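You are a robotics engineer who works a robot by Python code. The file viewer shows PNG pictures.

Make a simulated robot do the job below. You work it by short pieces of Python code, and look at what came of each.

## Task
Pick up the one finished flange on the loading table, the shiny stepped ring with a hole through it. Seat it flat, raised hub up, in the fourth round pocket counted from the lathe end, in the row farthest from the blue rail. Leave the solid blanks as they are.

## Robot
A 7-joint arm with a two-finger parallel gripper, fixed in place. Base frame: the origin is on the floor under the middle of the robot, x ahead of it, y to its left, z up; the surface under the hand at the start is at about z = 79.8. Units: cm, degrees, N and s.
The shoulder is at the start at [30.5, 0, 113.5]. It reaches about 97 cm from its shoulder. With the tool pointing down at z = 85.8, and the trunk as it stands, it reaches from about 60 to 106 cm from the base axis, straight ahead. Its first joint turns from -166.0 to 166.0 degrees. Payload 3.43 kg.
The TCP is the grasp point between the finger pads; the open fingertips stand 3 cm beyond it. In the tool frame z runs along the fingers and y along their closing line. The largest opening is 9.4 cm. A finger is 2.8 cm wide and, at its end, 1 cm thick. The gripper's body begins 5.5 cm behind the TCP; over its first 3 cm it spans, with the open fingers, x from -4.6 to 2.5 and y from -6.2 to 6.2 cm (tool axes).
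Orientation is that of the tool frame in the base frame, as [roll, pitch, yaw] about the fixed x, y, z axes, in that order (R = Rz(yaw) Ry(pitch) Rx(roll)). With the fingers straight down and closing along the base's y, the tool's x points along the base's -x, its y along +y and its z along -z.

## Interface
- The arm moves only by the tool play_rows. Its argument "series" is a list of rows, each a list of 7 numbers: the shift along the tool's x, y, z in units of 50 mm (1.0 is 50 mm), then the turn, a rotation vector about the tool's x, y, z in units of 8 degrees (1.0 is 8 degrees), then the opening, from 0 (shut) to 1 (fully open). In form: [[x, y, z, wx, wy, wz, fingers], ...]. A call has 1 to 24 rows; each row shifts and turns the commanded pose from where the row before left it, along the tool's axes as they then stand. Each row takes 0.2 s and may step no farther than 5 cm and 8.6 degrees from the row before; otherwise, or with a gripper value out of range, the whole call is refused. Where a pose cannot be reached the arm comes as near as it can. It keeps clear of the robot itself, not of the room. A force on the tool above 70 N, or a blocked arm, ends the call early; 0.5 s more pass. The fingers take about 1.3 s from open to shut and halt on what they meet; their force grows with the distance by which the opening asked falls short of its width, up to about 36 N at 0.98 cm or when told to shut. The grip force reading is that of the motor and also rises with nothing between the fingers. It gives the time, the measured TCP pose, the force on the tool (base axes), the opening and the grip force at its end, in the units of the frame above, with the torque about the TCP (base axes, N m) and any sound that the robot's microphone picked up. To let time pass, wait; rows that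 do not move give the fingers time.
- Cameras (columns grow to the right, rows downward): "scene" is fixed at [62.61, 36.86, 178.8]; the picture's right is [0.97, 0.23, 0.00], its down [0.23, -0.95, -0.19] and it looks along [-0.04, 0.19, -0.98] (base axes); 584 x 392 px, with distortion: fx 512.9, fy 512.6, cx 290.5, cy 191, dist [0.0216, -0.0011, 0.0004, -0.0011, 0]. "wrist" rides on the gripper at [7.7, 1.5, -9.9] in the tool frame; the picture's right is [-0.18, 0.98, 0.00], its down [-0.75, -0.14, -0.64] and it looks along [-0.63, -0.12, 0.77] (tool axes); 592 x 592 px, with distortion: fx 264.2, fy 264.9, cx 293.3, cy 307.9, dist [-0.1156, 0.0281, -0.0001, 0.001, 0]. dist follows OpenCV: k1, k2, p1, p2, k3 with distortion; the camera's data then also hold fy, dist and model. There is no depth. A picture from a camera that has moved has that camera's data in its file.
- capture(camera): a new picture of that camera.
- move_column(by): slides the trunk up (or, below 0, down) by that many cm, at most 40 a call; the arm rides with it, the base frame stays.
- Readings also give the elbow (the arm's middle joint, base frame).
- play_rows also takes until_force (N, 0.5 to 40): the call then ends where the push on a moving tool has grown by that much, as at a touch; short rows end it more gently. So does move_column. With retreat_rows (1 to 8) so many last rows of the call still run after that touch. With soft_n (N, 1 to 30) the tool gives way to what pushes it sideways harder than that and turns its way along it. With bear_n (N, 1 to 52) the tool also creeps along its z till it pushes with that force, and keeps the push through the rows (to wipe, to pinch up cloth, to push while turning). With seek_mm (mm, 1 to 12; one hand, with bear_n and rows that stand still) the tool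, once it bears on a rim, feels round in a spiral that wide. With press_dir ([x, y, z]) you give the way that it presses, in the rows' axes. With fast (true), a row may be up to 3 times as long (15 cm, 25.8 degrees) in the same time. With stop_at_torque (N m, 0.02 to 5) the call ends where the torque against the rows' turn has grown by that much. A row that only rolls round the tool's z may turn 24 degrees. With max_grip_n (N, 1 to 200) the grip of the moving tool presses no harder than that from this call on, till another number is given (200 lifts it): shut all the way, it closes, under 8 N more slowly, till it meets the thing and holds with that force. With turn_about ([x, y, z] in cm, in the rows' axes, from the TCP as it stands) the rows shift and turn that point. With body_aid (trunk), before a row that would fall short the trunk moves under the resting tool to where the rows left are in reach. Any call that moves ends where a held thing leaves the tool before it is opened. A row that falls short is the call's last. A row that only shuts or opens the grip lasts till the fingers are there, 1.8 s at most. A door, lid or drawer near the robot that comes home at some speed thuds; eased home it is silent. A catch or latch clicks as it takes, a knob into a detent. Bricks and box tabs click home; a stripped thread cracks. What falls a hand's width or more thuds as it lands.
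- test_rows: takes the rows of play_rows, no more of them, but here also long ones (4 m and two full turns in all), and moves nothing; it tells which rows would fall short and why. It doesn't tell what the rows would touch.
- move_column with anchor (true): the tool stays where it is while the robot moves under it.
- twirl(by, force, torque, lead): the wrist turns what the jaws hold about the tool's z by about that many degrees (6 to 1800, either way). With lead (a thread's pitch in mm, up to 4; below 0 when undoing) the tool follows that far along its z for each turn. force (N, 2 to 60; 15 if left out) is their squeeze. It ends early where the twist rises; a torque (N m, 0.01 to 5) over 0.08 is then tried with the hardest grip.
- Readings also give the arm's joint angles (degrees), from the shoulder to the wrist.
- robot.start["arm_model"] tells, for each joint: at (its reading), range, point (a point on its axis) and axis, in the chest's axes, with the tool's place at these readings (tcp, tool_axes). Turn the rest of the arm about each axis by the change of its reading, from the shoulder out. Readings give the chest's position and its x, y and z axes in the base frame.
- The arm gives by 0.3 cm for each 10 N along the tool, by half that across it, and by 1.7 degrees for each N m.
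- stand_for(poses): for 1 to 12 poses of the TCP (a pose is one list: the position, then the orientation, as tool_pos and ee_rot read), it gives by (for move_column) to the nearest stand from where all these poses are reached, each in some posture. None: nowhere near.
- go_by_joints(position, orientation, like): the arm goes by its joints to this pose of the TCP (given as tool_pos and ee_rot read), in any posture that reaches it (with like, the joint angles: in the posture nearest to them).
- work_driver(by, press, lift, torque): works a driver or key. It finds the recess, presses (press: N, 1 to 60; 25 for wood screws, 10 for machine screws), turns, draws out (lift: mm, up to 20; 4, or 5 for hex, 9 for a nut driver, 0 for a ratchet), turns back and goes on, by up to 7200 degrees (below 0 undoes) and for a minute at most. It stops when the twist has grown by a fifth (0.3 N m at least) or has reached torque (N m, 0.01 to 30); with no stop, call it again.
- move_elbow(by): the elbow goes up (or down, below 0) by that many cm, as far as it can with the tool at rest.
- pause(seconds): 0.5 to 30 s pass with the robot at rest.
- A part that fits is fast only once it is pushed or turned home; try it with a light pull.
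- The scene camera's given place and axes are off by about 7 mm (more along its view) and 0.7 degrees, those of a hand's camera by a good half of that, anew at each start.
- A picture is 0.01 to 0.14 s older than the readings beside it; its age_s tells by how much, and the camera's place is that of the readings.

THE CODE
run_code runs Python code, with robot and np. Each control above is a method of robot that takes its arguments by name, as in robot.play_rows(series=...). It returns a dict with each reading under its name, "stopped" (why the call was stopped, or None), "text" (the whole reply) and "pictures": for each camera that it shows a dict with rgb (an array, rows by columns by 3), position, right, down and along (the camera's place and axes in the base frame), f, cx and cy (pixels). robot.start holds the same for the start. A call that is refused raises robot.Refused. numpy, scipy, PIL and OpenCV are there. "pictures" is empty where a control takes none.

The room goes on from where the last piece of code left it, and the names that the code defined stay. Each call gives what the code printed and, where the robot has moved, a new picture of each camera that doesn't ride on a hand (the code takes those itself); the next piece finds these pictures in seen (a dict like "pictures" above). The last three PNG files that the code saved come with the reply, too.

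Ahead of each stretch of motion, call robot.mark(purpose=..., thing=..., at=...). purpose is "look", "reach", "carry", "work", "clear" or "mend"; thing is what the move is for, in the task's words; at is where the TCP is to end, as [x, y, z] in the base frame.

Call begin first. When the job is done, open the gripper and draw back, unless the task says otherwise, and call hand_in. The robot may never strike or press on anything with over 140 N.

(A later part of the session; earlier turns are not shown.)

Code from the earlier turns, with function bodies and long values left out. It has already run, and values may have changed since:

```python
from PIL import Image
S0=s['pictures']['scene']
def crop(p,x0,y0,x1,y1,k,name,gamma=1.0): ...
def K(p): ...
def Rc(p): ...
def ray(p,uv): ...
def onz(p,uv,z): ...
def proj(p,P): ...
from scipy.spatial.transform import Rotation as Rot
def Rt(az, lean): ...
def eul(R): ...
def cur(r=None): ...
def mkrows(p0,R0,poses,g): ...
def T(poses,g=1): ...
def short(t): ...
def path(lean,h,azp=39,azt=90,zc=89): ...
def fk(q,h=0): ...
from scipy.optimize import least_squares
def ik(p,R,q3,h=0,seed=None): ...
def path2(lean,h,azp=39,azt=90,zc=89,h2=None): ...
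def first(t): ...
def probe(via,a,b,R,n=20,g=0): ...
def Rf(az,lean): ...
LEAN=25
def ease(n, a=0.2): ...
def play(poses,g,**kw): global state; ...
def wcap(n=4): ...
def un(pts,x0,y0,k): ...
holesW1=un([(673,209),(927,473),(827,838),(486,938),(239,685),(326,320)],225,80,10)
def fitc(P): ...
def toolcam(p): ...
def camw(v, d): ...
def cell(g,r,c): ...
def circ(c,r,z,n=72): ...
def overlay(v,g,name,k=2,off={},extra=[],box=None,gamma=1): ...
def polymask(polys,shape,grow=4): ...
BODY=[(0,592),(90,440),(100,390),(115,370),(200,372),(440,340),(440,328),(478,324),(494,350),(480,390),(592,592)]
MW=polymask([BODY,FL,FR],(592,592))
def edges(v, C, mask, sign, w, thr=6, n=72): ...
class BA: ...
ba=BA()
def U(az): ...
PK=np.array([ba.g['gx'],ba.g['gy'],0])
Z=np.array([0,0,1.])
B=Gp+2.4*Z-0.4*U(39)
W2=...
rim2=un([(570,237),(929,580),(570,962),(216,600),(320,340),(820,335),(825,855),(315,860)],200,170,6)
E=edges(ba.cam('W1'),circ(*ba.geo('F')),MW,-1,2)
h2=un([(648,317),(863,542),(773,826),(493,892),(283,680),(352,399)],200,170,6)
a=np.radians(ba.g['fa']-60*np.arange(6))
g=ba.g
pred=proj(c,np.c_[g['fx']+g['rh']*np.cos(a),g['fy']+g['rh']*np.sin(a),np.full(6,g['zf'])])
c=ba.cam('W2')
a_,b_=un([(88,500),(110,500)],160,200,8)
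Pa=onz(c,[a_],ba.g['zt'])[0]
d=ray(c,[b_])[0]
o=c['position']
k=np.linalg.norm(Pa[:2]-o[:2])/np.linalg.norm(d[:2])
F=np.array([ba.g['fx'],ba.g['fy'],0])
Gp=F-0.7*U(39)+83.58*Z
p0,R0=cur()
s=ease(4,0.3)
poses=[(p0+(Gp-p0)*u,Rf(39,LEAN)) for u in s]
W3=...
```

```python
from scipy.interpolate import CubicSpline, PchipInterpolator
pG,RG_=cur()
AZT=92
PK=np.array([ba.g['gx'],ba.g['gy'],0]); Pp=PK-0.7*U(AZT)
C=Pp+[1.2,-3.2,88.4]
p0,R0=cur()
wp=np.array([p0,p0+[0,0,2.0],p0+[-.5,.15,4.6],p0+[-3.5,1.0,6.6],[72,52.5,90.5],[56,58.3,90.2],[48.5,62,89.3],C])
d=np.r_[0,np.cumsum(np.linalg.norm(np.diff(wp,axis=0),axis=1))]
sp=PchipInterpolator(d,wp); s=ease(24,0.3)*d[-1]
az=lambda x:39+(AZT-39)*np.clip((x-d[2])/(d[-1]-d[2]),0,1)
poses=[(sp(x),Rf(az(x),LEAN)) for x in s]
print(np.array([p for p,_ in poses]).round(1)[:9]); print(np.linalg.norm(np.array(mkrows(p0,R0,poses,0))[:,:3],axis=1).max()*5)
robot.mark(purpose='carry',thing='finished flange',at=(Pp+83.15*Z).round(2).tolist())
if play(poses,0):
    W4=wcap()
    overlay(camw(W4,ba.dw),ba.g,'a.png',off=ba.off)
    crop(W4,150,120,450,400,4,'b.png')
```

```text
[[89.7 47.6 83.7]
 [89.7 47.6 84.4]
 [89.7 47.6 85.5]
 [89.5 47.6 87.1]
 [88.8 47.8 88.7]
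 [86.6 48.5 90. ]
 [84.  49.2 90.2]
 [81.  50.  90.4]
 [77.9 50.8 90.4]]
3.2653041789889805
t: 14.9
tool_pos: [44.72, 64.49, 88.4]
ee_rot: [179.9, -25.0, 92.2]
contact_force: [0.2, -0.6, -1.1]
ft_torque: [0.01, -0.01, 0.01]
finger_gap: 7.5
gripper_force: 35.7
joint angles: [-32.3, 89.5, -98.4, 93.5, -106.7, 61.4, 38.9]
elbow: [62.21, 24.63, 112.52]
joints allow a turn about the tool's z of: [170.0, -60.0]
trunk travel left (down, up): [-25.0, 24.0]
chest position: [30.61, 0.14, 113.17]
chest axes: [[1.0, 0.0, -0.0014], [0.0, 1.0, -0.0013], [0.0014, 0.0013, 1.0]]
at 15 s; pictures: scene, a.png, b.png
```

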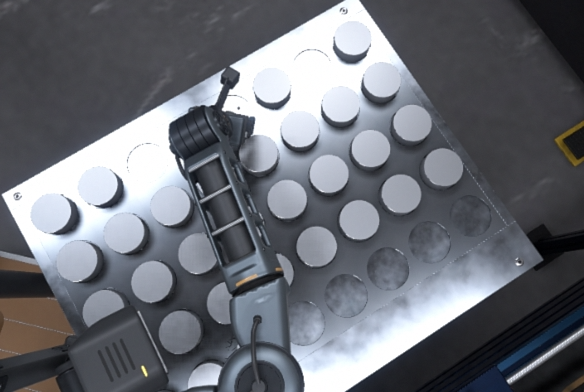

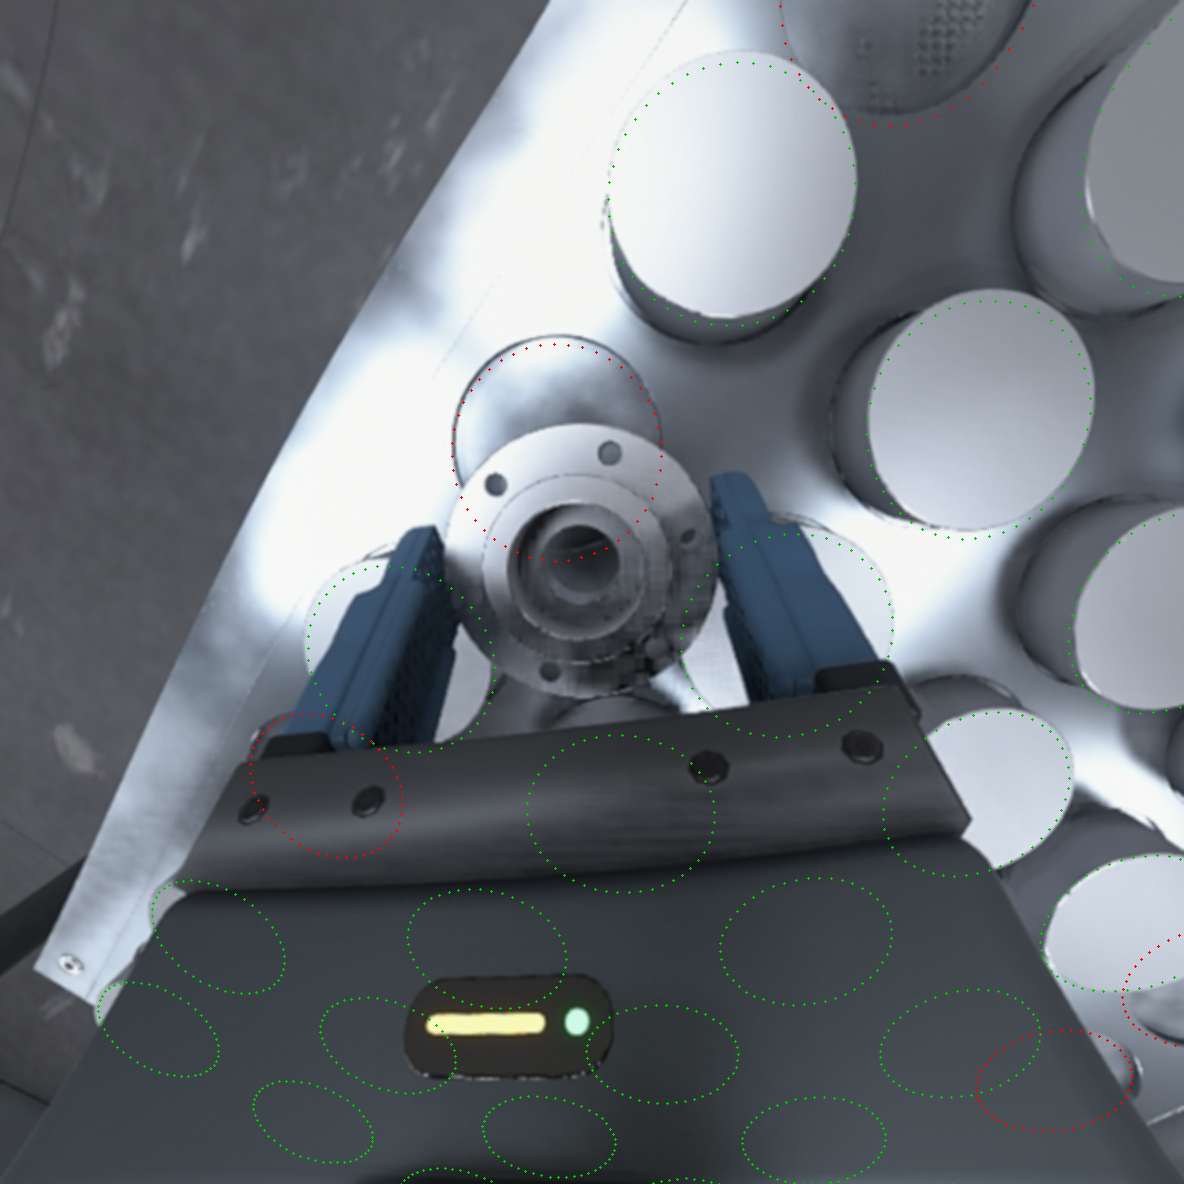

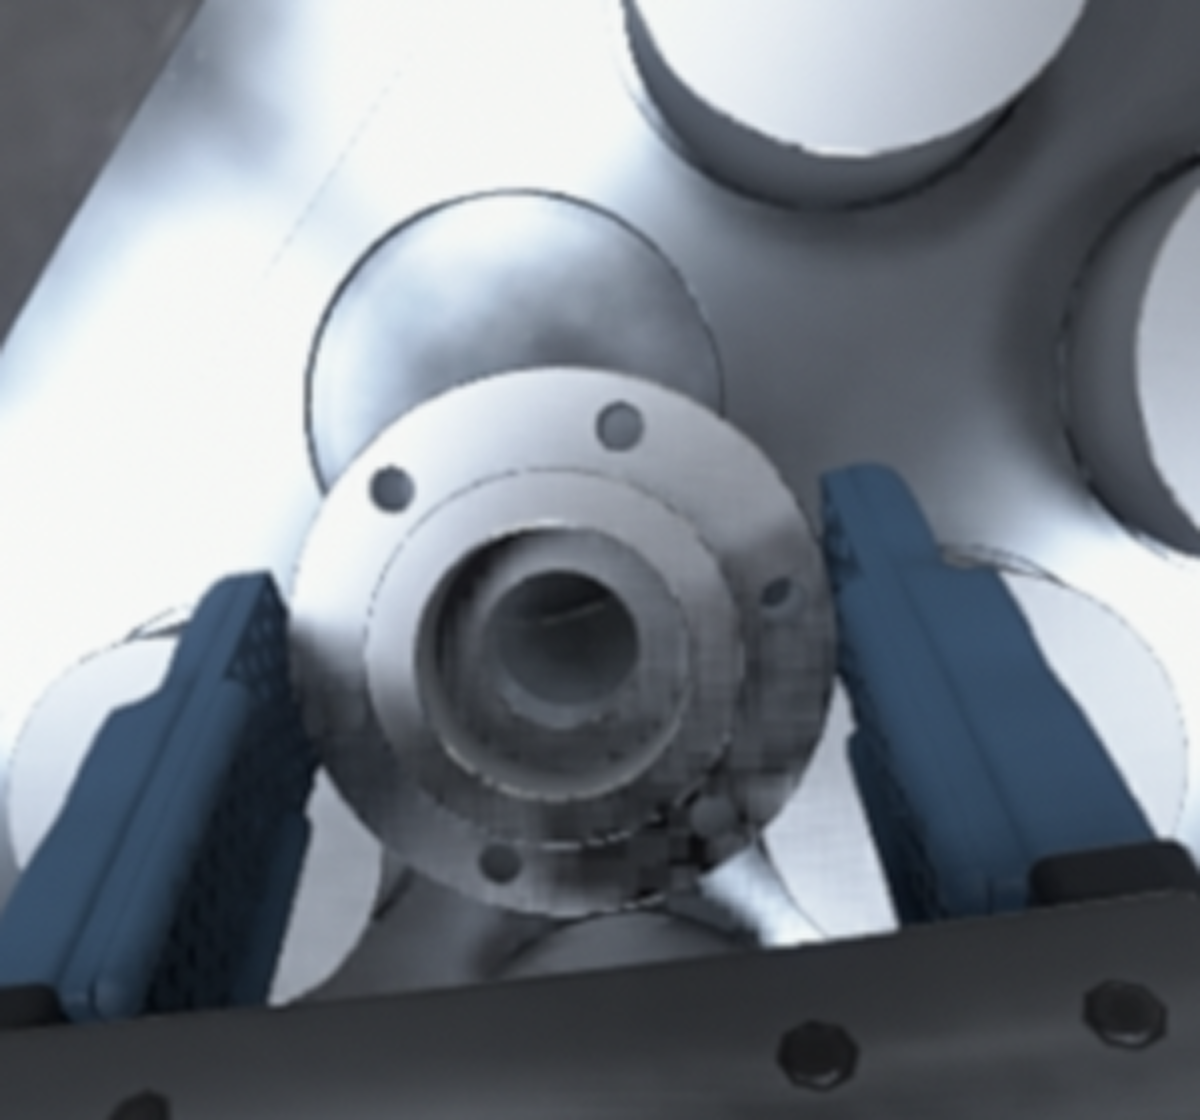

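```python
MW2=polymask([BODY,[(130,372),(177,296),(206,262),(218,262),(228,325),(218,375)],[(355,237),(372,235),(400,262),(445,332),(375,352)]],(592,592))
yy,xx=np.mgrid[:592,:592]; MW2|=np.hypot(xx-290,yy-280)<74
ba.add('W4',W4,MW2)
pk4=un([(520,188),(305,400),(723,400),(360,256),(660,252),(430,208),(605,207),(322,485),(320,325),(705,320)],150,120,4)
ba.setc('W4',(0,3),pk4)
ba.auto('W4',7,[(0,2),(1,2),(2,2),(1,1),(2,3)]); ba.solve()
ba.auto('W4',2.5,[(0,2),(1,2),(2,2),(1,1),(2,3),(3,3),(1,3),(0,4)]); ba.solve()
print('dv',ba.dv)
c=camw(W4,ba.dw)   # same pose reading as the TCP's
for z in (79.5,79.65,79.8): print('pocket',z,fitc(onz(c,pk4,z)))
# flange in the tool frame from its bolt holes and rim
def flangepose(v,holes,idx,rimpts):
    c=camw(v,ba.dw); g=ba.g
    def f(x):
        R=Rot.from_rotvec([x[3],x[4],0],degrees=True)
        a=np.radians(x[5]-60*np.array(idx)); P=R.apply(np.c_[g['rh']*np.cos(a),g['rh']*np.sin(a),0*a])+x[:3]
        n=R.apply([0,0,1]); d=ray(c,rimpts); k=((x[:3]-c['position'])@n)/(d@n); Q=c['position']+d*k[:,None]
        return np.r_[(proj(c,P)-holes).ravel(),(np.linalg.norm(Q-x[:3],axis=1)-g['rf'])*264/k*.7]
    a0=np.degrees(np.arctan2(*(v['R'].apply([1,0,0])[1::-1])))-25
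    r=least_squares(f,np.r_[v['tcp']+[0,0,-2],0,0,a0]); return r.x,np.sqrt(np.mean(r.fun**2))
x4,e=flangepose(W4,un([(619.5,425),(713,815),(499,862),(391,488)],150,120,4),[0,2,3,5],un([(555,365),(400,413),(330,485),(730,425),(795,505),(810,752),(570,918),(380,848)],150,120,4))
x3,e3=flangepose(W3,un([(620,225.5),(784,401),(713,616),(500,662),(391.5,288)],150,170,4),[0,1,2,3,5],un([(555,165),(400,213),(330,285),(730,225),(795,305),(810,552),(570,717),(380,648)],150,170,4))
print(x4,e,W4['R'].inv().apply(x4[:3]-W4['tcp'])); print(x3,e3,W3['R'].inv().apply(x3[:3]-W3['tcp']))
overlay(ba.cam('W4'),ba.g,'a.png',off=ba.off)
```

```text
S1 29 rms 0.19
W0 15 rms 0.29
W1 16 rms 0.38
W2 6 rms 0.42
W4 5 rms 0.44
tips [-0.38 -1.    0.76  0.86 -1.6  -0.88 -1.85 -0.81]
{'gx': (43.54, 0.08), 'gy': (68.78, 0.08), 'ga': (45.23, 0.11), 'pc': (9.76, 0.02), 'pr': (10.69, 0.02), 'zt': (79.68, 0.13), 'rp': (4.1, 0.02), 'rb': (3.79, 0.01), 'zb': (82.53, 0.13), 'fx': (90.35, 0.06), 'fy': (48.0, 0.06), 'zf': (81.65, 0.13), 'rf': (3.76, 0.02), 'rh': (3.12, 0.01), 'fa': (14.07, 0.15)}
dw [ 0.24 -0.07  0.05  0.28  0.   -0.08] ds [ 0.24  0.17 -0.61 -0.    0.4  -0.07]
S1 29 rms 0.19
W0 15 rms 0.29
W1 16 rms 0.38
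W2 6 rms 0.42
W4 7 rms 0.41
tips [-0.37 -1.01  0.77  0.82 -1.7  -0.85 -1.94 -0.81]
{'gx': (43.54, 0.08), 'gy': (68.78, 0.08), 'ga': (45.23, 0.1), 'pc': (9.76, 0.02), 'pr': (10.69, 0.02), 'zt': (79.67, 0.13), 'rp': (4.11, 0.02), 'rb': (3.79, 0.01), 'zb': (82.54, 0.12), 'fx': (90.35, 0.06), 'fy': (48.0, 0.06), 'zf': (81.66, 0.13), 'rf': (3.76, 0.02), 'rh': (3.12, 0.01), 'fa': (14.08, 0.15)}
dw [ 0.25 -0.07  0.04  0.27 -0.01 -0.09] ds [ 0.27  0.18 -0.63  0.    0.38 -0.07]
dv {'S1': array([ 0.,  0., -0.,  0.,  0., -0.]), 'W0': array([ 0.03,  0.  , -0.06,  0.02,  0.06, -0.01]), 'W1': array([-0.01,  0.02, -0.03,  0.  ,  0.04,  0.02]), 'W2': array([ 0.  , -0.02,  0.02, -0.05,  0.  ,  0.05]), 'W4': array([ 0.04,  0.02,  0.06,  0.03, -0.06, -0.06])}
pocket 79.5 (array([43.54, 68.92]), np.float64(4.097543887949765), np.float64(0.023011504286599857))
pocket 79.65 (array([43.56, 68.91]), np.float64(4.068500065290175), np.float64(0.022848396320485485))
pocket 79.8 (array([43.58, 68.9 ]), np.float64(4.039456242631178), np.float64(0.02268528835437166))
[44.61 65.17 86.56 -1.31  2.37 67.14] 0.2834028230748907 [-0.16 -0.08  1.96]
[90.24 48.11 81.8   2.    1.38 13.86] 0.29958128711621484 [-0.02 -0.06  1.88]
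at 15 s; pictures: a.png
```

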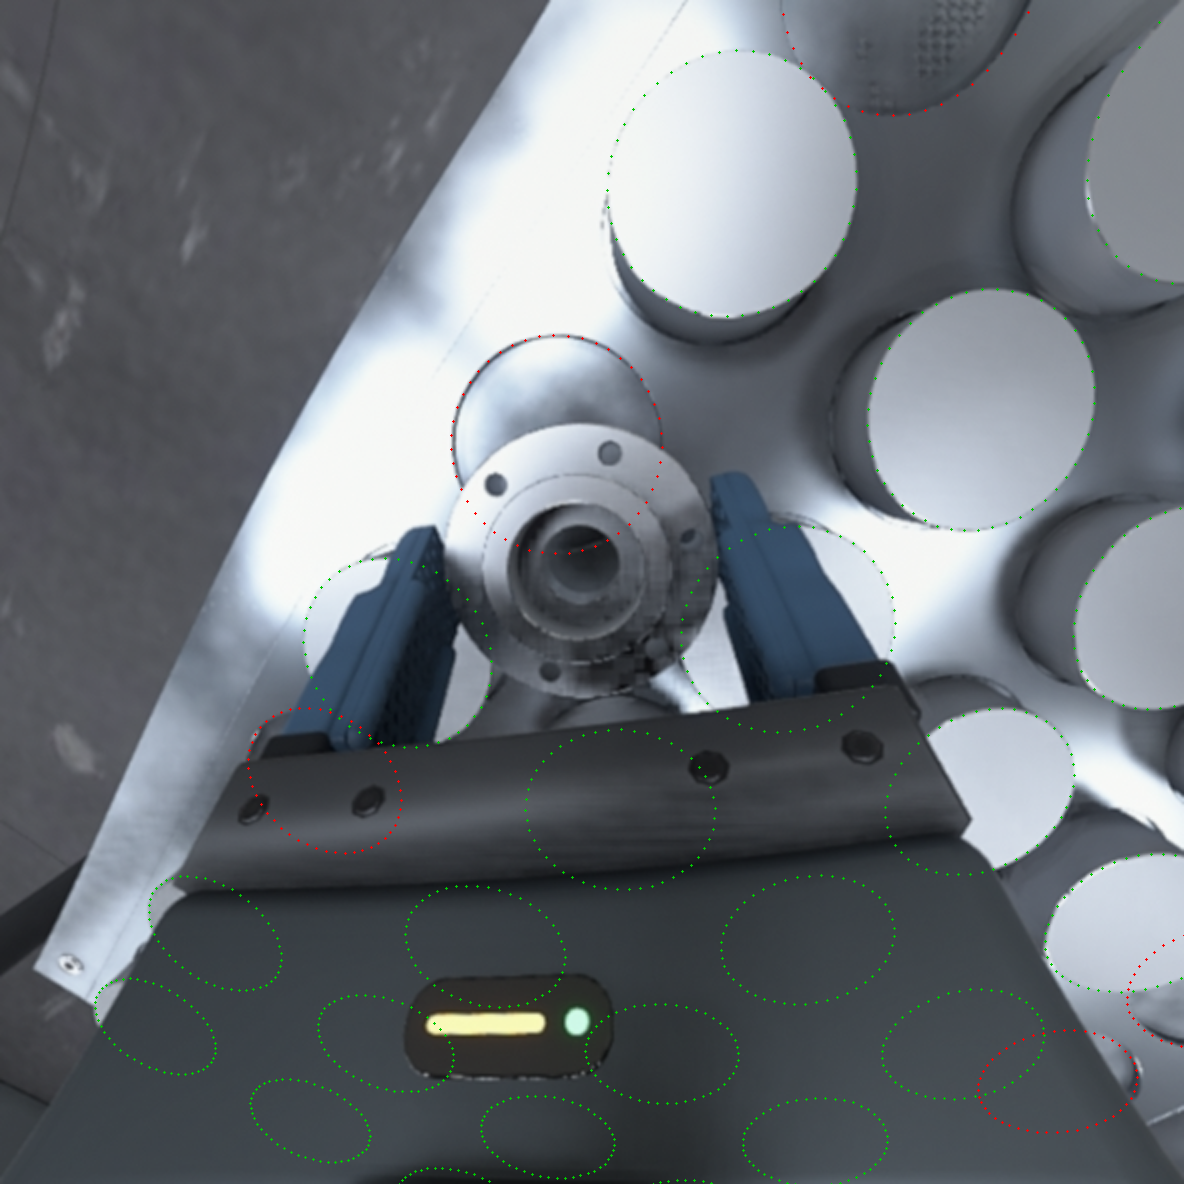

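```python
p0,R0=cur()
sh=np.array([43.56,68.88,0])-[x4[0],x4[1],0]
D=p0+sh; D[2]=84.15
wp=np.array([p0,p0+sh*.6+[0,0,-.25],p0+sh*.95+[0,0,-1.0],p0+sh+[0,0,-2.0],D])
d=np.r_[0,np.cumsum(np.linalg.norm(np.diff(wp,axis=0),axis=1))]
sp=PchipInterpolator(d,wp)
poses=[(sp(x),R0) for x in ease(10,0.3)*d[-1]]
print(np.array([p for p,_ in poses]))
print(T(poses+[(D-1.4*Z,R0)],0))
robot.mark(purpose='carry',thing='finished flange',at=[round(D[0],2),round(D[1],2),83.13])
if play(poses,0):
    W5=wcap()
    overlay(camw(W5,ba.dw),ba.g,'a.png',off=ba.off)
    crop(W5,150,120,450,400,4,'b.png')
```

```text
[[44.67 64.66 88.4 ]
 [44.53 65.17 88.37]
 [44.29 65.99 88.28]
 [44.03 66.93 88.1 ]
 [43.76 67.87 87.6 ]
 [43.67 68.18 86.72]
 [43.67 68.2  85.69]
 [43.67 68.2  84.84]
 [43.67 68.2  84.32]
 [43.67 68.2  84.15]]
every row is in reach
t: 17.1
tool_pos: [43.84, 68.36, 84.2]
ee_rot: [179.9, -25.0, 92.0]
contact_force: [-0.1, -0.4, -1.7]
ft_torque: [-0.01, -0.01, -0.02]
finger_gap: 7.5
gripper_force: 35.4
joint angles: [-38.2, 85.7, -99.4, 84.1, -108.2, 59.2, 36.0]
elbow: [59.78, 27.6, 109.34]
joints allow a turn about the tool's z of: [70.0, -30.0]
trunk travel left (down, up): [-25.0, 24.0]
chest position: [30.69, 0.05, 112.87]
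chest axes: [[1.0, 0.0, -0.0014], [0.0, 1.0, -0.0014], [0.0014, 0.0014, 1.0]]
at 17 s; pictures: scene, a.png, b.png
```

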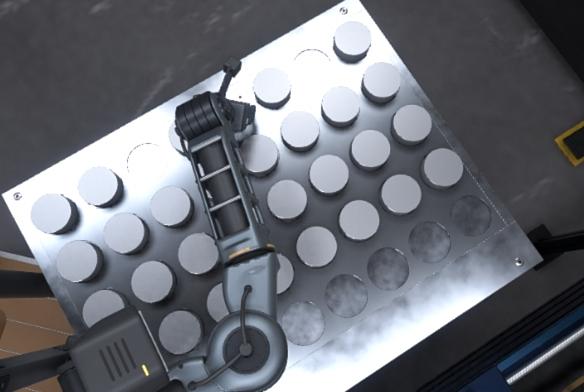

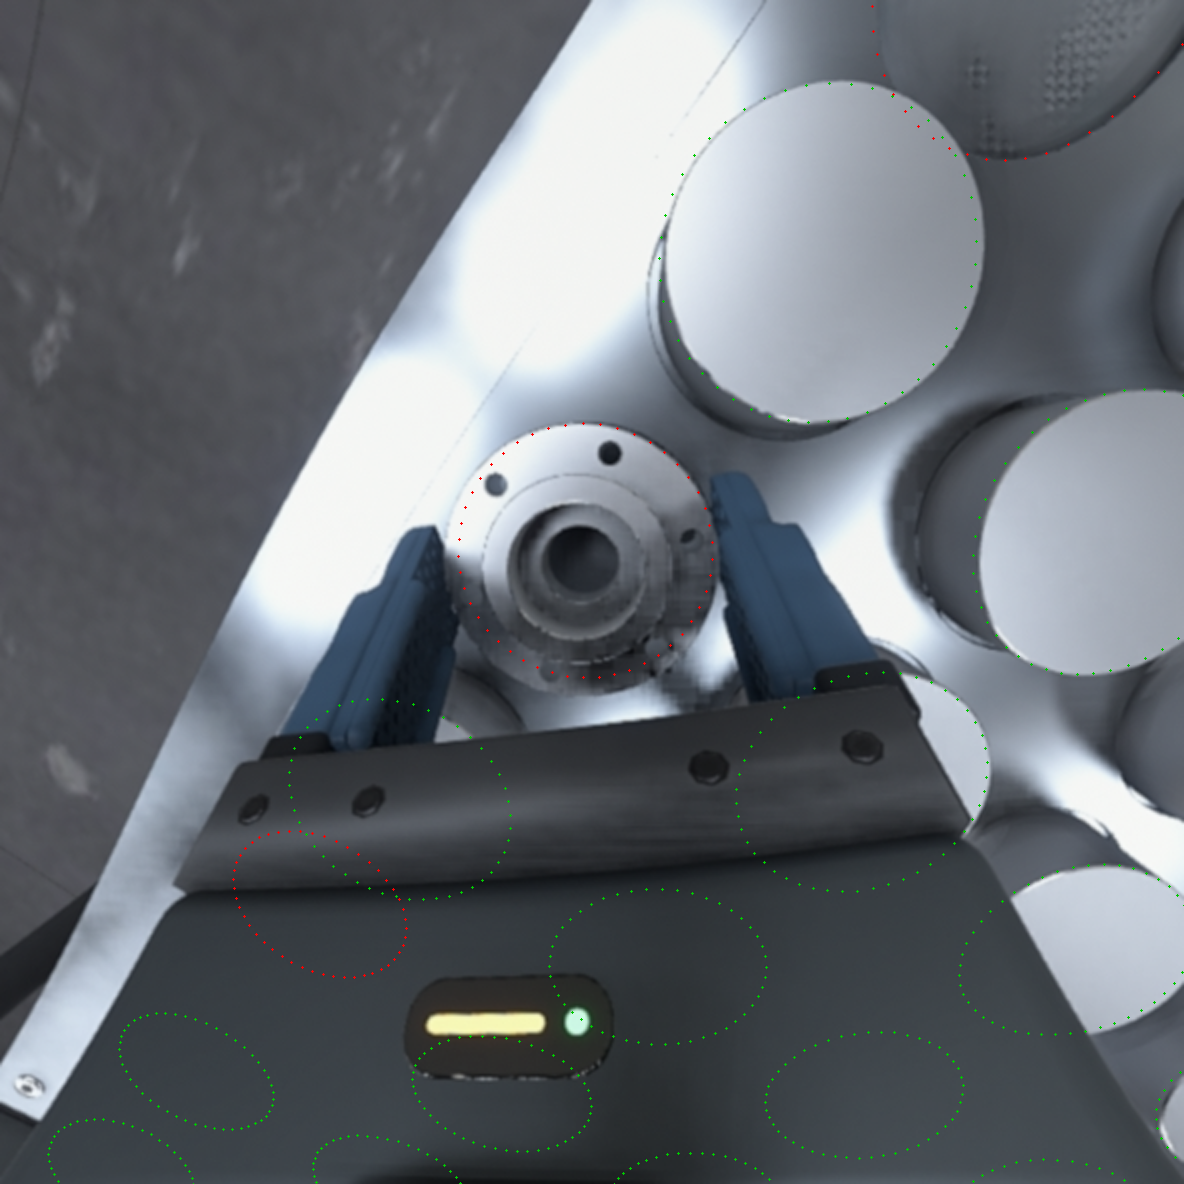

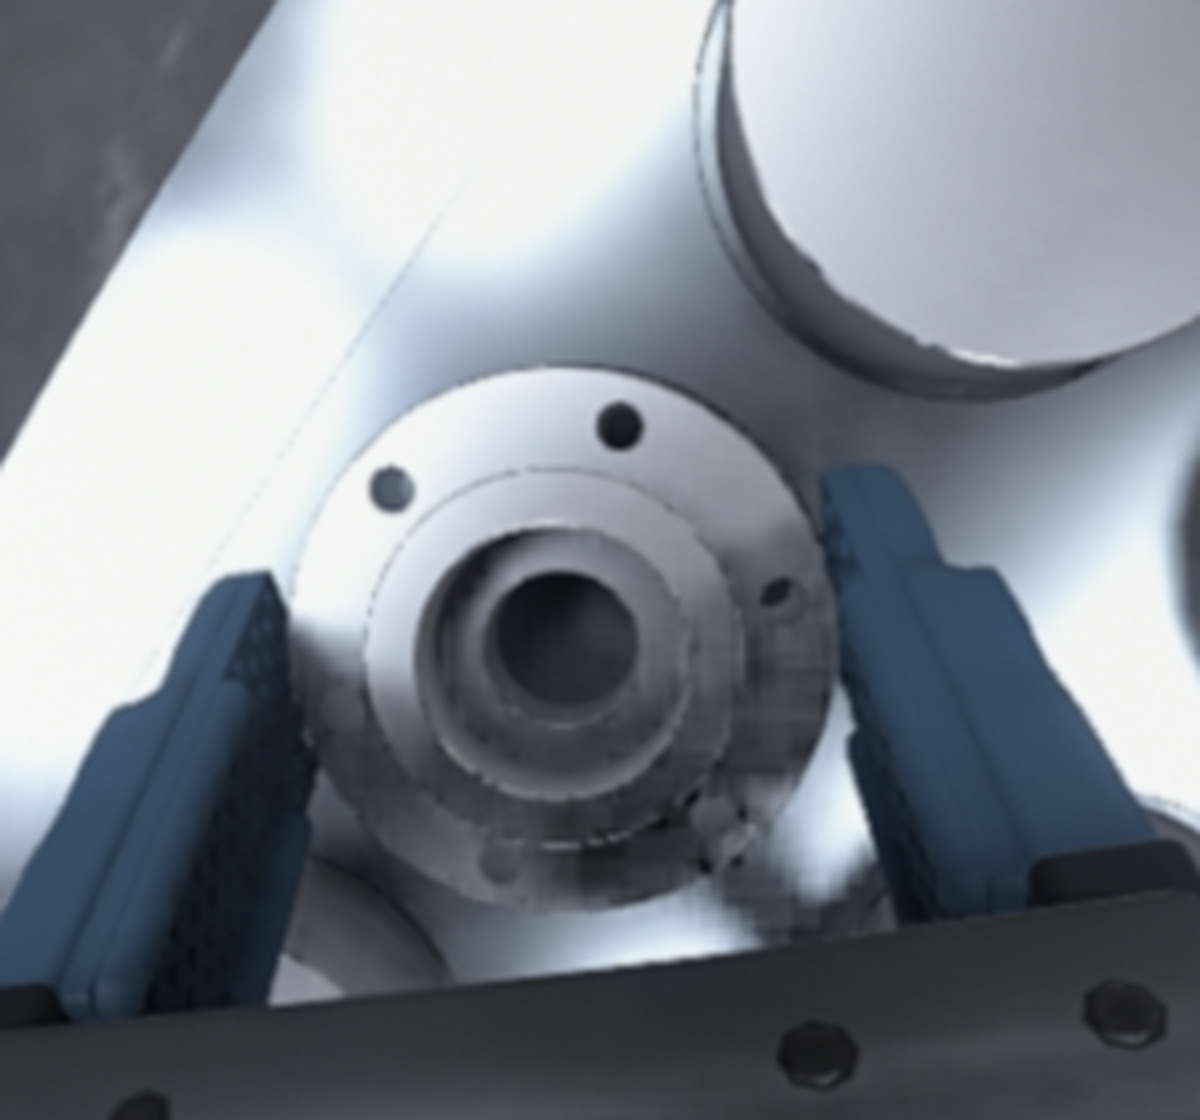

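```python
ba.add('W5',W5,MW2)
ba.auto('W5',5,[(0,2),(1,2),(2,3),(1,3)]); ba.solve()
ba.auto('W5',2,[(0,2),(1,2),(2,3),(1,3)]); ba.solve()
print(ba.dv['W5'])
c5=ba.cam('W5'); V=dict(W5); 
sv=ba.dw.copy(); ba.dw=sv+ba.dv['W5']
x5,e=flangepose(W5,un([(620,425),(713,815),(499,862),(391,488)],150,120,4),[0,2,3,5],un([(555,365),(400,413),(330,485),(730,425),(795,505),(810,752),(570,916),(380,848)],150,120,4))
ba.dw=sv
err=np.array([ba.g['gx'],ba.g['gy']])-x5[:2]
print(x5,e,'pocket - flange',err)
```

```text
S1 29 rms 0.19
W0 15 rms 0.29
W1 16 rms 0.38
W2 6 rms 0.43
W4 7 rms 0.41
W5 3 rms 0.38
tips [-0.59 -0.97  0.61  0.88 -1.85 -0.97 -2.02 -0.87]
{'gx': (43.61, 0.07), 'gy': (68.78, 0.07), 'ga': (45.17, 0.09), 'pc': (9.75, 0.02), 'pr': (10.68, 0.02), 'zt': (79.69, 0.13), 'rp': (4.1, 0.02), 'rb': (3.79, 0.01), 'zb': (82.56, 0.12), 'fx': (90.35, 0.06), 'fy': (47.98, 0.06), 'zf': (81.66, 0.13), 'rf': (3.76, 0.02), 'rh': (3.12, 0.01), 'fa': (14.03, 0.14)}
dw [ 0.27 -0.07  0.05  0.28 -0.07 -0.06] ds [ 0.29  0.18 -0.55 -0.01  0.39 -0.01]
S1 29 rms 0.19
W0 15 rms 0.29
W1 16 rms 0.38
W2 6 rms 0.43
W4 7 rms 0.41
W5 3 rms 0.38
tips [-0.59 -0.97  0.61  0.88 -1.84 -0.97 -2.01 -0.86]
{'gx': (43.61, 0.07), 'gy': (68.78, 0.07), 'ga': (45.17, 0.09), 'pc': (9.75, 0.02), 'pr': (10.68, 0.02), 'zt': (79.69, 0.13), 'rp': (4.1, 0.02), 'rb': (3.79, 0.01), 'zb': (82.56, 0.12), 'fx': (90.35, 0.06), 'fy': (47.98, 0.06), 'zf': (81.66, 0.13), 'rf': (3.76, 0.02), 'rh': (3.12, 0.01), 'fa': (14.03, 0.14)}
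dw [ 0.27 -0.07  0.05  0.29 -0.06 -0.06] ds [ 0.29  0.18 -0.55 -0.    0.39 -0.01]
[-0.05  0.    0.01  0.02 -0.06 -0.07]
[43.59 68.9  82.33 -0.63  2.73 66.99] 0.23908713791336256 pocket - flange [ 0.02 -0.12]
at 17 s; pictures: none, as the robot has not moved
```

```python
p0,R0=cur()
dz=np.cumsum([.25,.25,.2,.15,.12,.1,.1,.1,.1])
poses=[(p0+np.array([err[0],err[1],0])*min(1,(i+1)/2)-z*Z,R0) for i,z in enumerate(dz)]
robot.mark(purpose='carry',thing='finished flange',at=[43.7,68.15,83.13])
if play(poses,0,until_force=5):
    W6=wcap()
    crop(W6,150,120,450,400,4,'b.png')
```

```text
t: 19.2
tool_pos: [43.7, 68.11, 83.42]
ee_rot: [-180.0, -25.0, 91.9]
contact_force: [0.2, 0.2, 0.4]
ft_torque: [-0.02, 0.07, -0.03]
finger_gap: 7.5
gripper_force: 36.0
joint angles: [-38.0, 85.0, -99.9, 84.2, -108.9, 58.7, 36.3]
elbow: [59.76, 28.05, 108.76]
joints allow a turn about the tool's z of: [70.0, -20.0]
trunk travel left (down, up): [-24.5, 24.5]
chest position: [30.69, 0.04, 112.87]
chest axes: [[1.0, 0.0, -0.0014], [0.0, 1.0, -0.0013], [0.0014, 0.0013, 1.0]]
stopped in row 8: the force on the tool changed by as much as was asked; the commanded pose now lies on the row's line, as far along as the tool got
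at 19 s; pictures: scene, b.png
```

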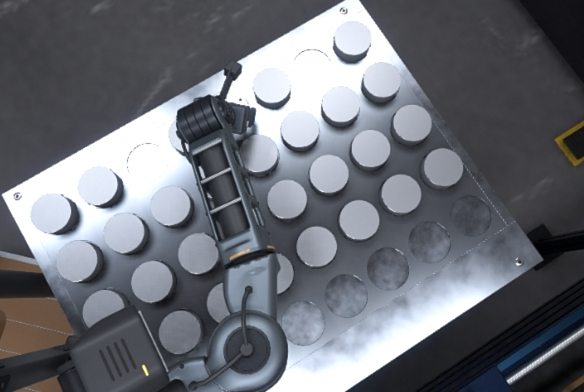

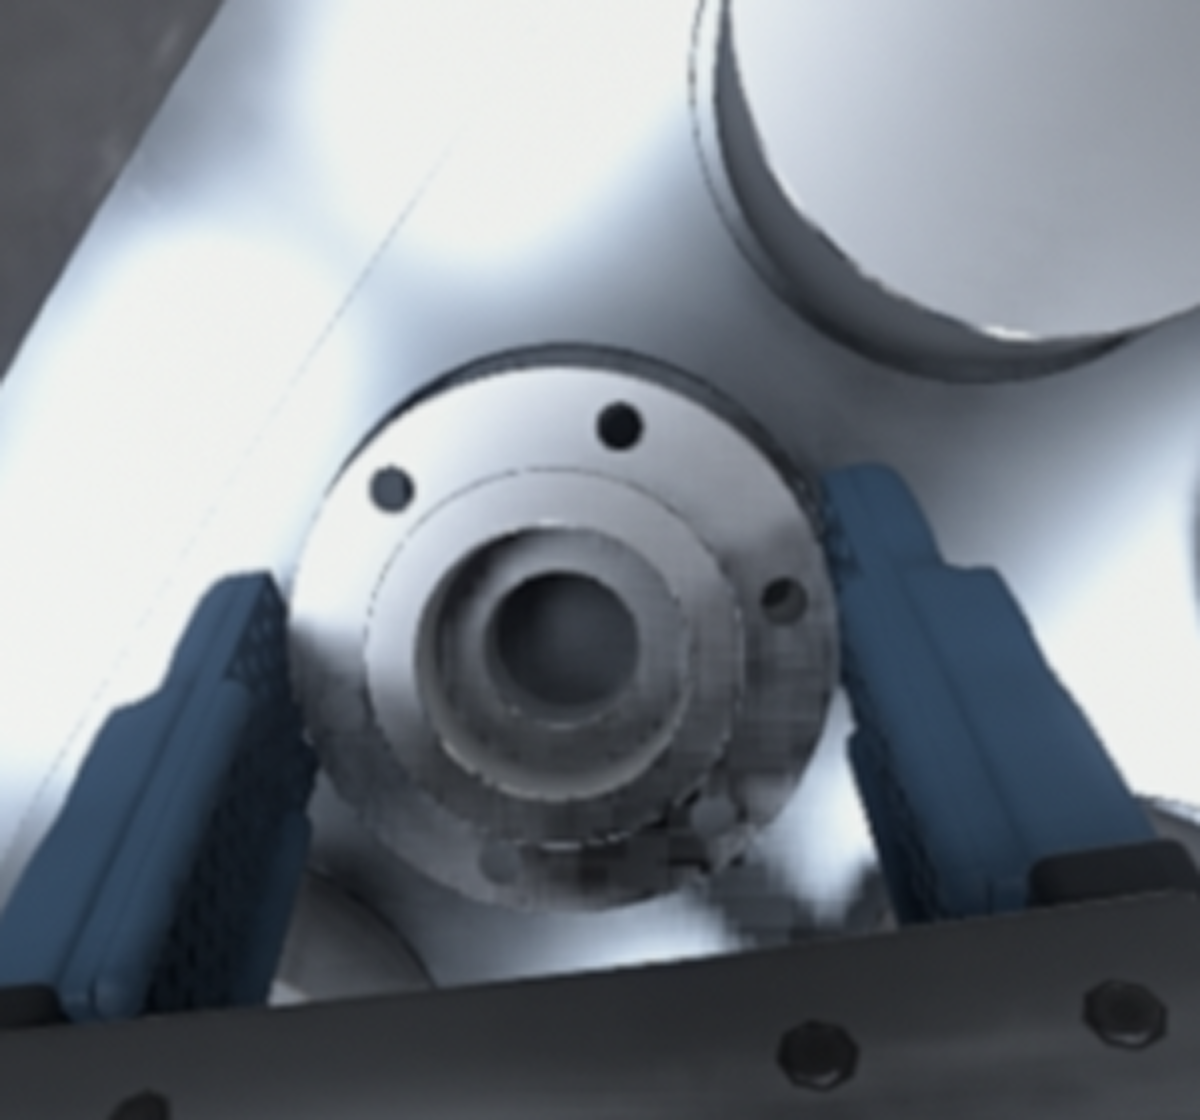

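```python
def locate(v,keys,extra={},d0=None):
    # camera pose against the fitted plate alone (blanks' tops, pocket rims)
    d=np.array(ba.dw if d0 is None else d0)
    for w in (5,2,2):
        c=camw(v,d); obs={k:edges(c,circ(*ba.geo(k),144),MW2,-1,w) for k in keys}; obs={k:e for k,e in obs.items() if len(e)>10}; obs.update(extra)
        def f(x):
            c=camw(v,x); R=[]
            for k,E in obs.items():
                ce,r,z=ba.geo(k); P=onz(c,E,z); R.append((np.linalg.norm(P[:,:2]-ce,axis=1)-r)*264/np.linalg.norm(P-c['position'],axis=1)/.6*min(1,np.sqrt(20/len(E))))
            return np.r_[np.concatenate(R),(x-ba.dw)/[.3,.3,.3,.2,.2,.2]]
        r=least_squares(f,d,loss='soft_l1'); d=r.x
    return d
HO=un([(620,425),(783,601),(713,815),(499,862),(391,488)],150,120,4); RI=un([(555,365),(400,413),(330,485),(730,425),(795,505),(810,752),(570,916),(380,848)],150,120,4)
def flin(v,d):
    sv=ba.dw.copy(); ba.dw=d; x,e=flangepose(v,HO,[0,1,2,3,5],RI); ba.dw=sv; return x
d5=locate(W5,[(0,2),(1,2),(2,3),(1,3)]); d6=locate(W6,[(0,2),(1,2),(2,3),(1,3)])
d3=locate(W3,[(3,0),(3,1),(3,2),(2,2),(2,1)])
for n,v,d in (('pick',W3,d3),('above',W5,d5),('touch',W6,d6)):
    print(n,'cam',camw(v,d)['position'],'nominal',camw(v,ba.dw)['position'],'flange',flin(v,d))
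print('pocket',ba.geo((0,3)))
rimpk=un([(560,342),(450,370),(385,417),(680,368),(760,428)],150,120,4)
print('rim radii',np.linalg.norm(onz(camw(W6,d6),rimpk,ba.g['zt'])[:,:2]-ba.geo((0,3))[0],axis=1))
x6=flin(W6,d6)
overlay(camw(W6,d6),ba.g,'a.png',k=6,off=ba.off,extra=[circ(x6[:2],3.76,ba.g['zt'],48)],box=(200,180,390,370))
```

```text
pick cam [93.05 48.01 95.79] nominal [93.04 48.05 95.86] flange [90.25 48.04 81.72  2.18  1.46 13.71]
above cam [45.36 71.1  96.49] nominal [45.33 71.11 96.43] flange [43.6  68.86 82.42  0.08  2.85 67.02]
touch cam [45.39 70.88 95.56] nominal [45.37 71.01 95.56] flange [43.65 68.65 81.5   0.11  2.8  67.  ]
pocket (array([43.61, 68.78]), np.float64(4.103168933500673), np.float64(79.686855162048))
rim radii [4.13 4.11 4.09 4.11 4.07]
at 19 s; pictures: a.png
```

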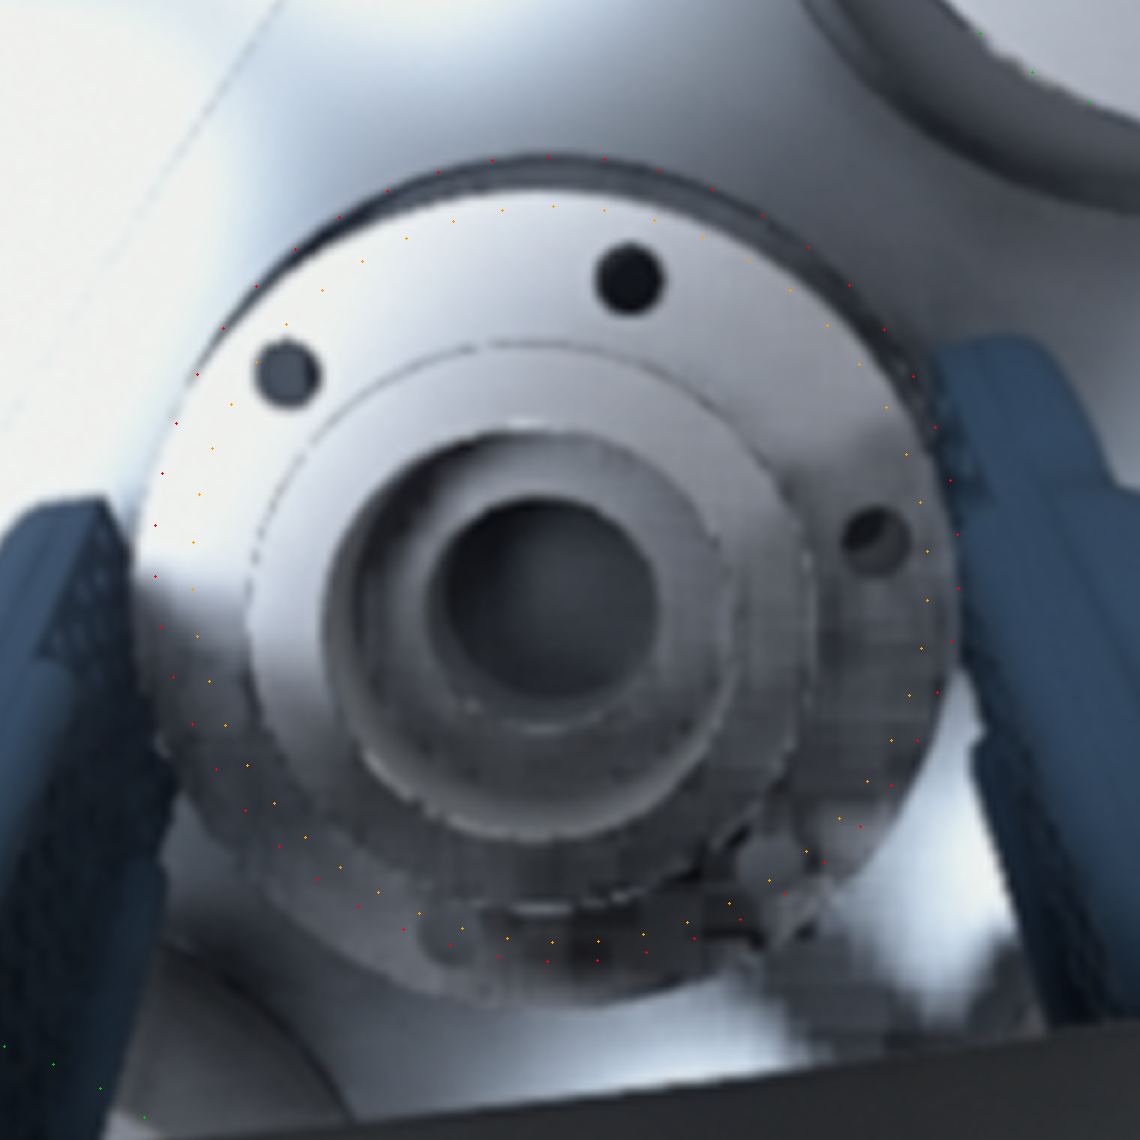

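```python
p0,R0=cur()
E_=p0+[5,-7,13.0]
wp=np.array([p0,p0+[0,-.2,2.0],p0+[0.2,-.9,4.8],p0+[2,-3.5,9.2],E_])
d=np.r_[0,np.cumsum(np.linalg.norm(np.diff(wp,axis=0),axis=1))]
sp=PchipInterpolator(d,wp)
mv=[(sp(x),R0) for x in ease(10,0.35)*d[-1]]
g=[0.92,0.92]+[0.92 if p[2]-p0[2]<3.5 else 1 for p,_ in mv]
robot.mark(purpose='clear',thing='finished flange',at=E_.round(2).tolist())
if play([(p0,R0)]*2+mv,g):
    W7=wcap()
    overlay(camw(W7,ba.dw),ba.g,'a.png',off=ba.off)
    u=proj(camw(W7,ba.dw),[[ba.g['gx'],ba.g['gy'],81]])[0].round().astype(int); print(u)
    crop(W7,u[0]-65,u[1]-65,u[0]+65,u[1]+65,9,'b.png')
```

```text
t: 22.5
tool_pos: [48.74, 61.11, 96.35]
ee_rot: [-179.8, -25.0, 92.0]
contact_force: [-0.8, 0.4, 0.8]
ft_torque: [0.0, -0.02, 0.02]
finger_gap: 9.39
gripper_force: 0.1
joint angles: [-24.9, 95.1, -91.8, 98.6, -99.2, 66.3, 34.6]
elbow: [65.3, 20.38, 116.65]
joints allow a turn about the tool's z of: [140.0, -200.0]
trunk travel left (down, up): [-24.5, 24.5]
chest position: [30.69, 0.01, 112.87]
chest axes: [[1.0, -0.0001, -0.0015], [0.0001, 1.0, -0.0011], [0.0015, 0.0011, 1.0]]
[243 200]
at 22 s; pictures: scene, a.png, b.png
```

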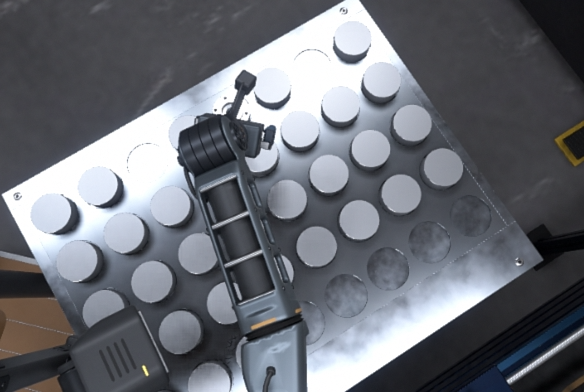

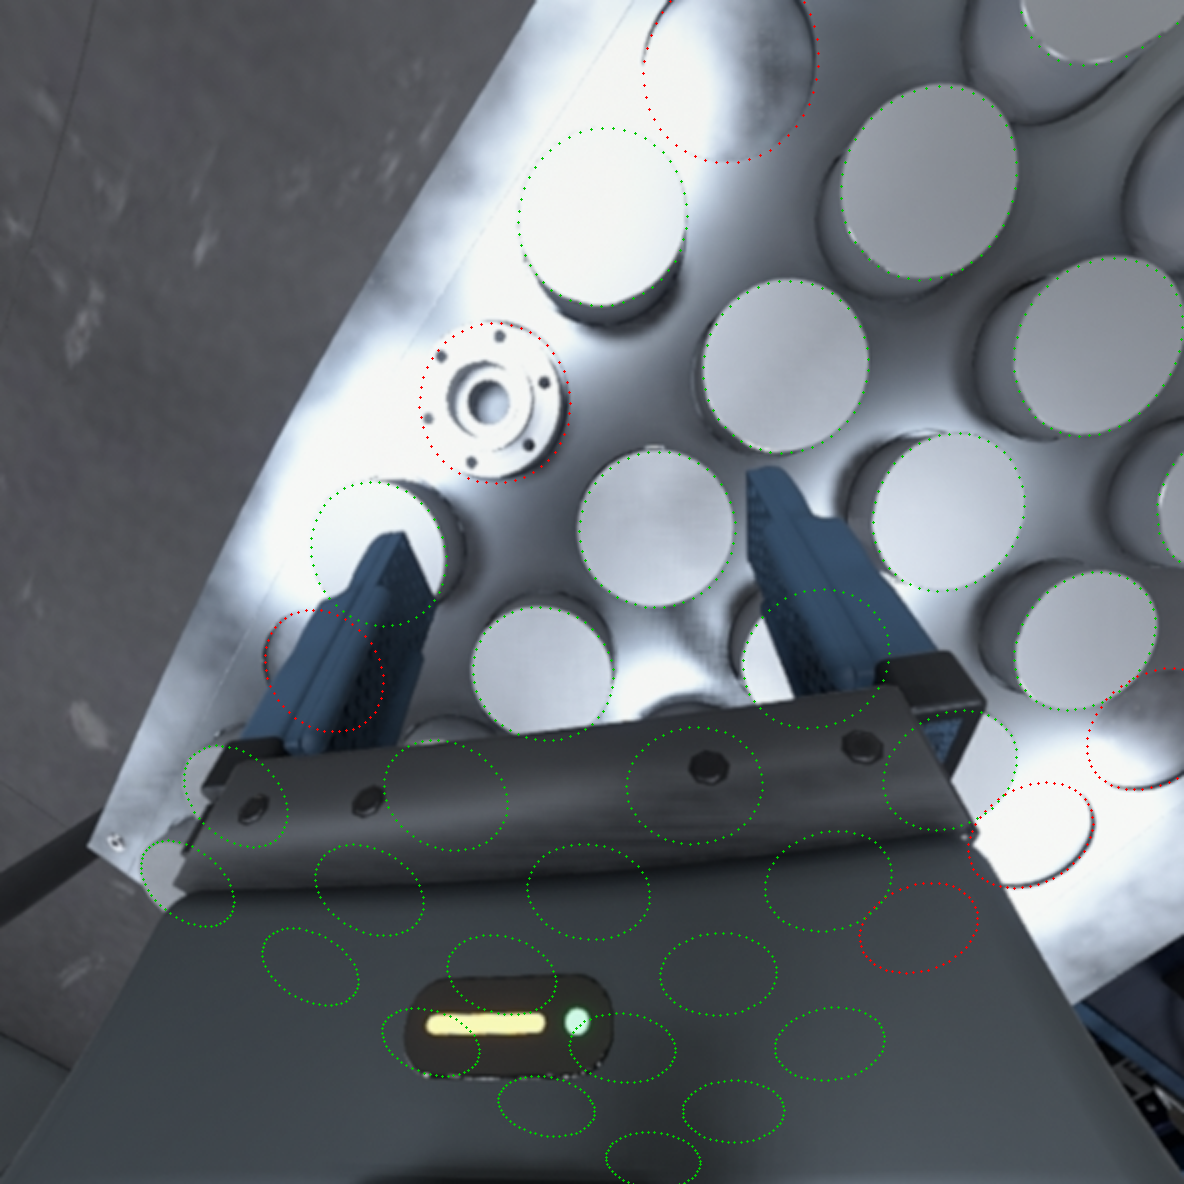

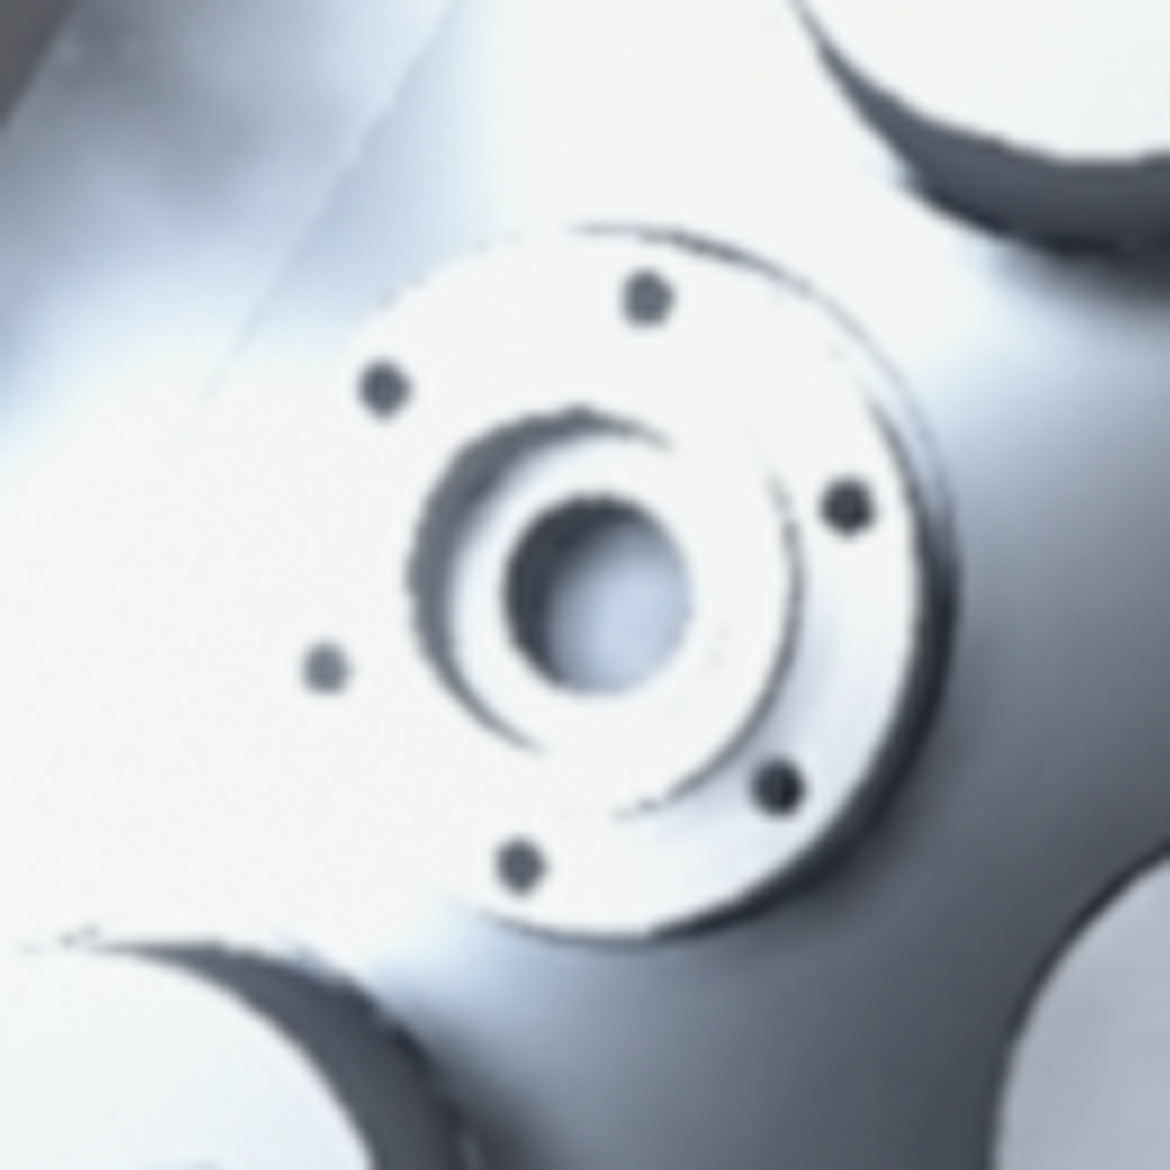

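```python
sv2=MW2; MW2=MW
d7=locate(W7,[(1,1),(1,2),(1,3),(1,4),(2,1),(2,2),(3,2)]); MW2=sv2
c=camw(W7,d7); h7=un([(647,298),(848,506),(778,787),(521,866),(326,668),(384,388)],178,135,9)
def hp(c,h,a0):
    def f(x):
        R=Rot.from_rotvec([x[3],x[4],0],degrees=True); a=np.radians(x[5]-60*np.arange(6))
        return (proj(c,R.apply(np.c_[ba.g['rh']*np.cos(a),ba.g['rh']*np.sin(a),0*a])+x[:3])-h).ravel()
    P=onz(c,h,81.5).mean(0); r=least_squares(f,np.r_[P,0,0,a0]); return r.x,np.sqrt(np.mean(r.fun**2))
print('now',hp(c,h7,67)); print('at start',hp(ba.cam('W1'),holesW1,14)); print('pocket',ba.geo((0,3)))
for z in (81.35,81.5,81.66):
    P=onz(c,h7,z); print(z,fitc(P))
print('rim',np.linalg.norm(onz(c,un([(610,228),(810,290),(925,430),(958,590),(620,950),(880,810)],178,135,9),ba.g['zt'])[:,:2]-ba.geo((0,3))[0],axis=1))
S2=robot.capture(camera='scene')['pictures']['scene']
Image.fromarray(np.vstack([S0['rgb'],S2['rgb']])).resize((584*2,392*4),Image.BICUBIC).save('a.png')
```

```text
now (array([43.67, 68.71, 81.3 ,  0.11, -0.63, 67.07]), np.float64(0.10017872453151502))
at start (array([90.36, 47.99, 81.64,  0.22, -0.07, 14.07]), np.float64(0.027482035405998684))
pocket (array([43.61, 68.78]), np.float64(4.103168933500673), np.float64(79.686855162048))
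81.35 (array([43.68, 68.7 ]), np.float64(3.1116280094675344), np.float64(0.012921992144484003))
81.5 (array([43.72, 68.67]), np.float64(3.0944383556117923), np.float64(0.01285060682098521))
81.66 (array([43.76, 68.65]), np.float64(3.076102724834185), np.float64(0.012774462475911649))
rim [4.15 4.15 4.14 4.1  4.06 4.  ]
at 22 s; pictures: a.png
```

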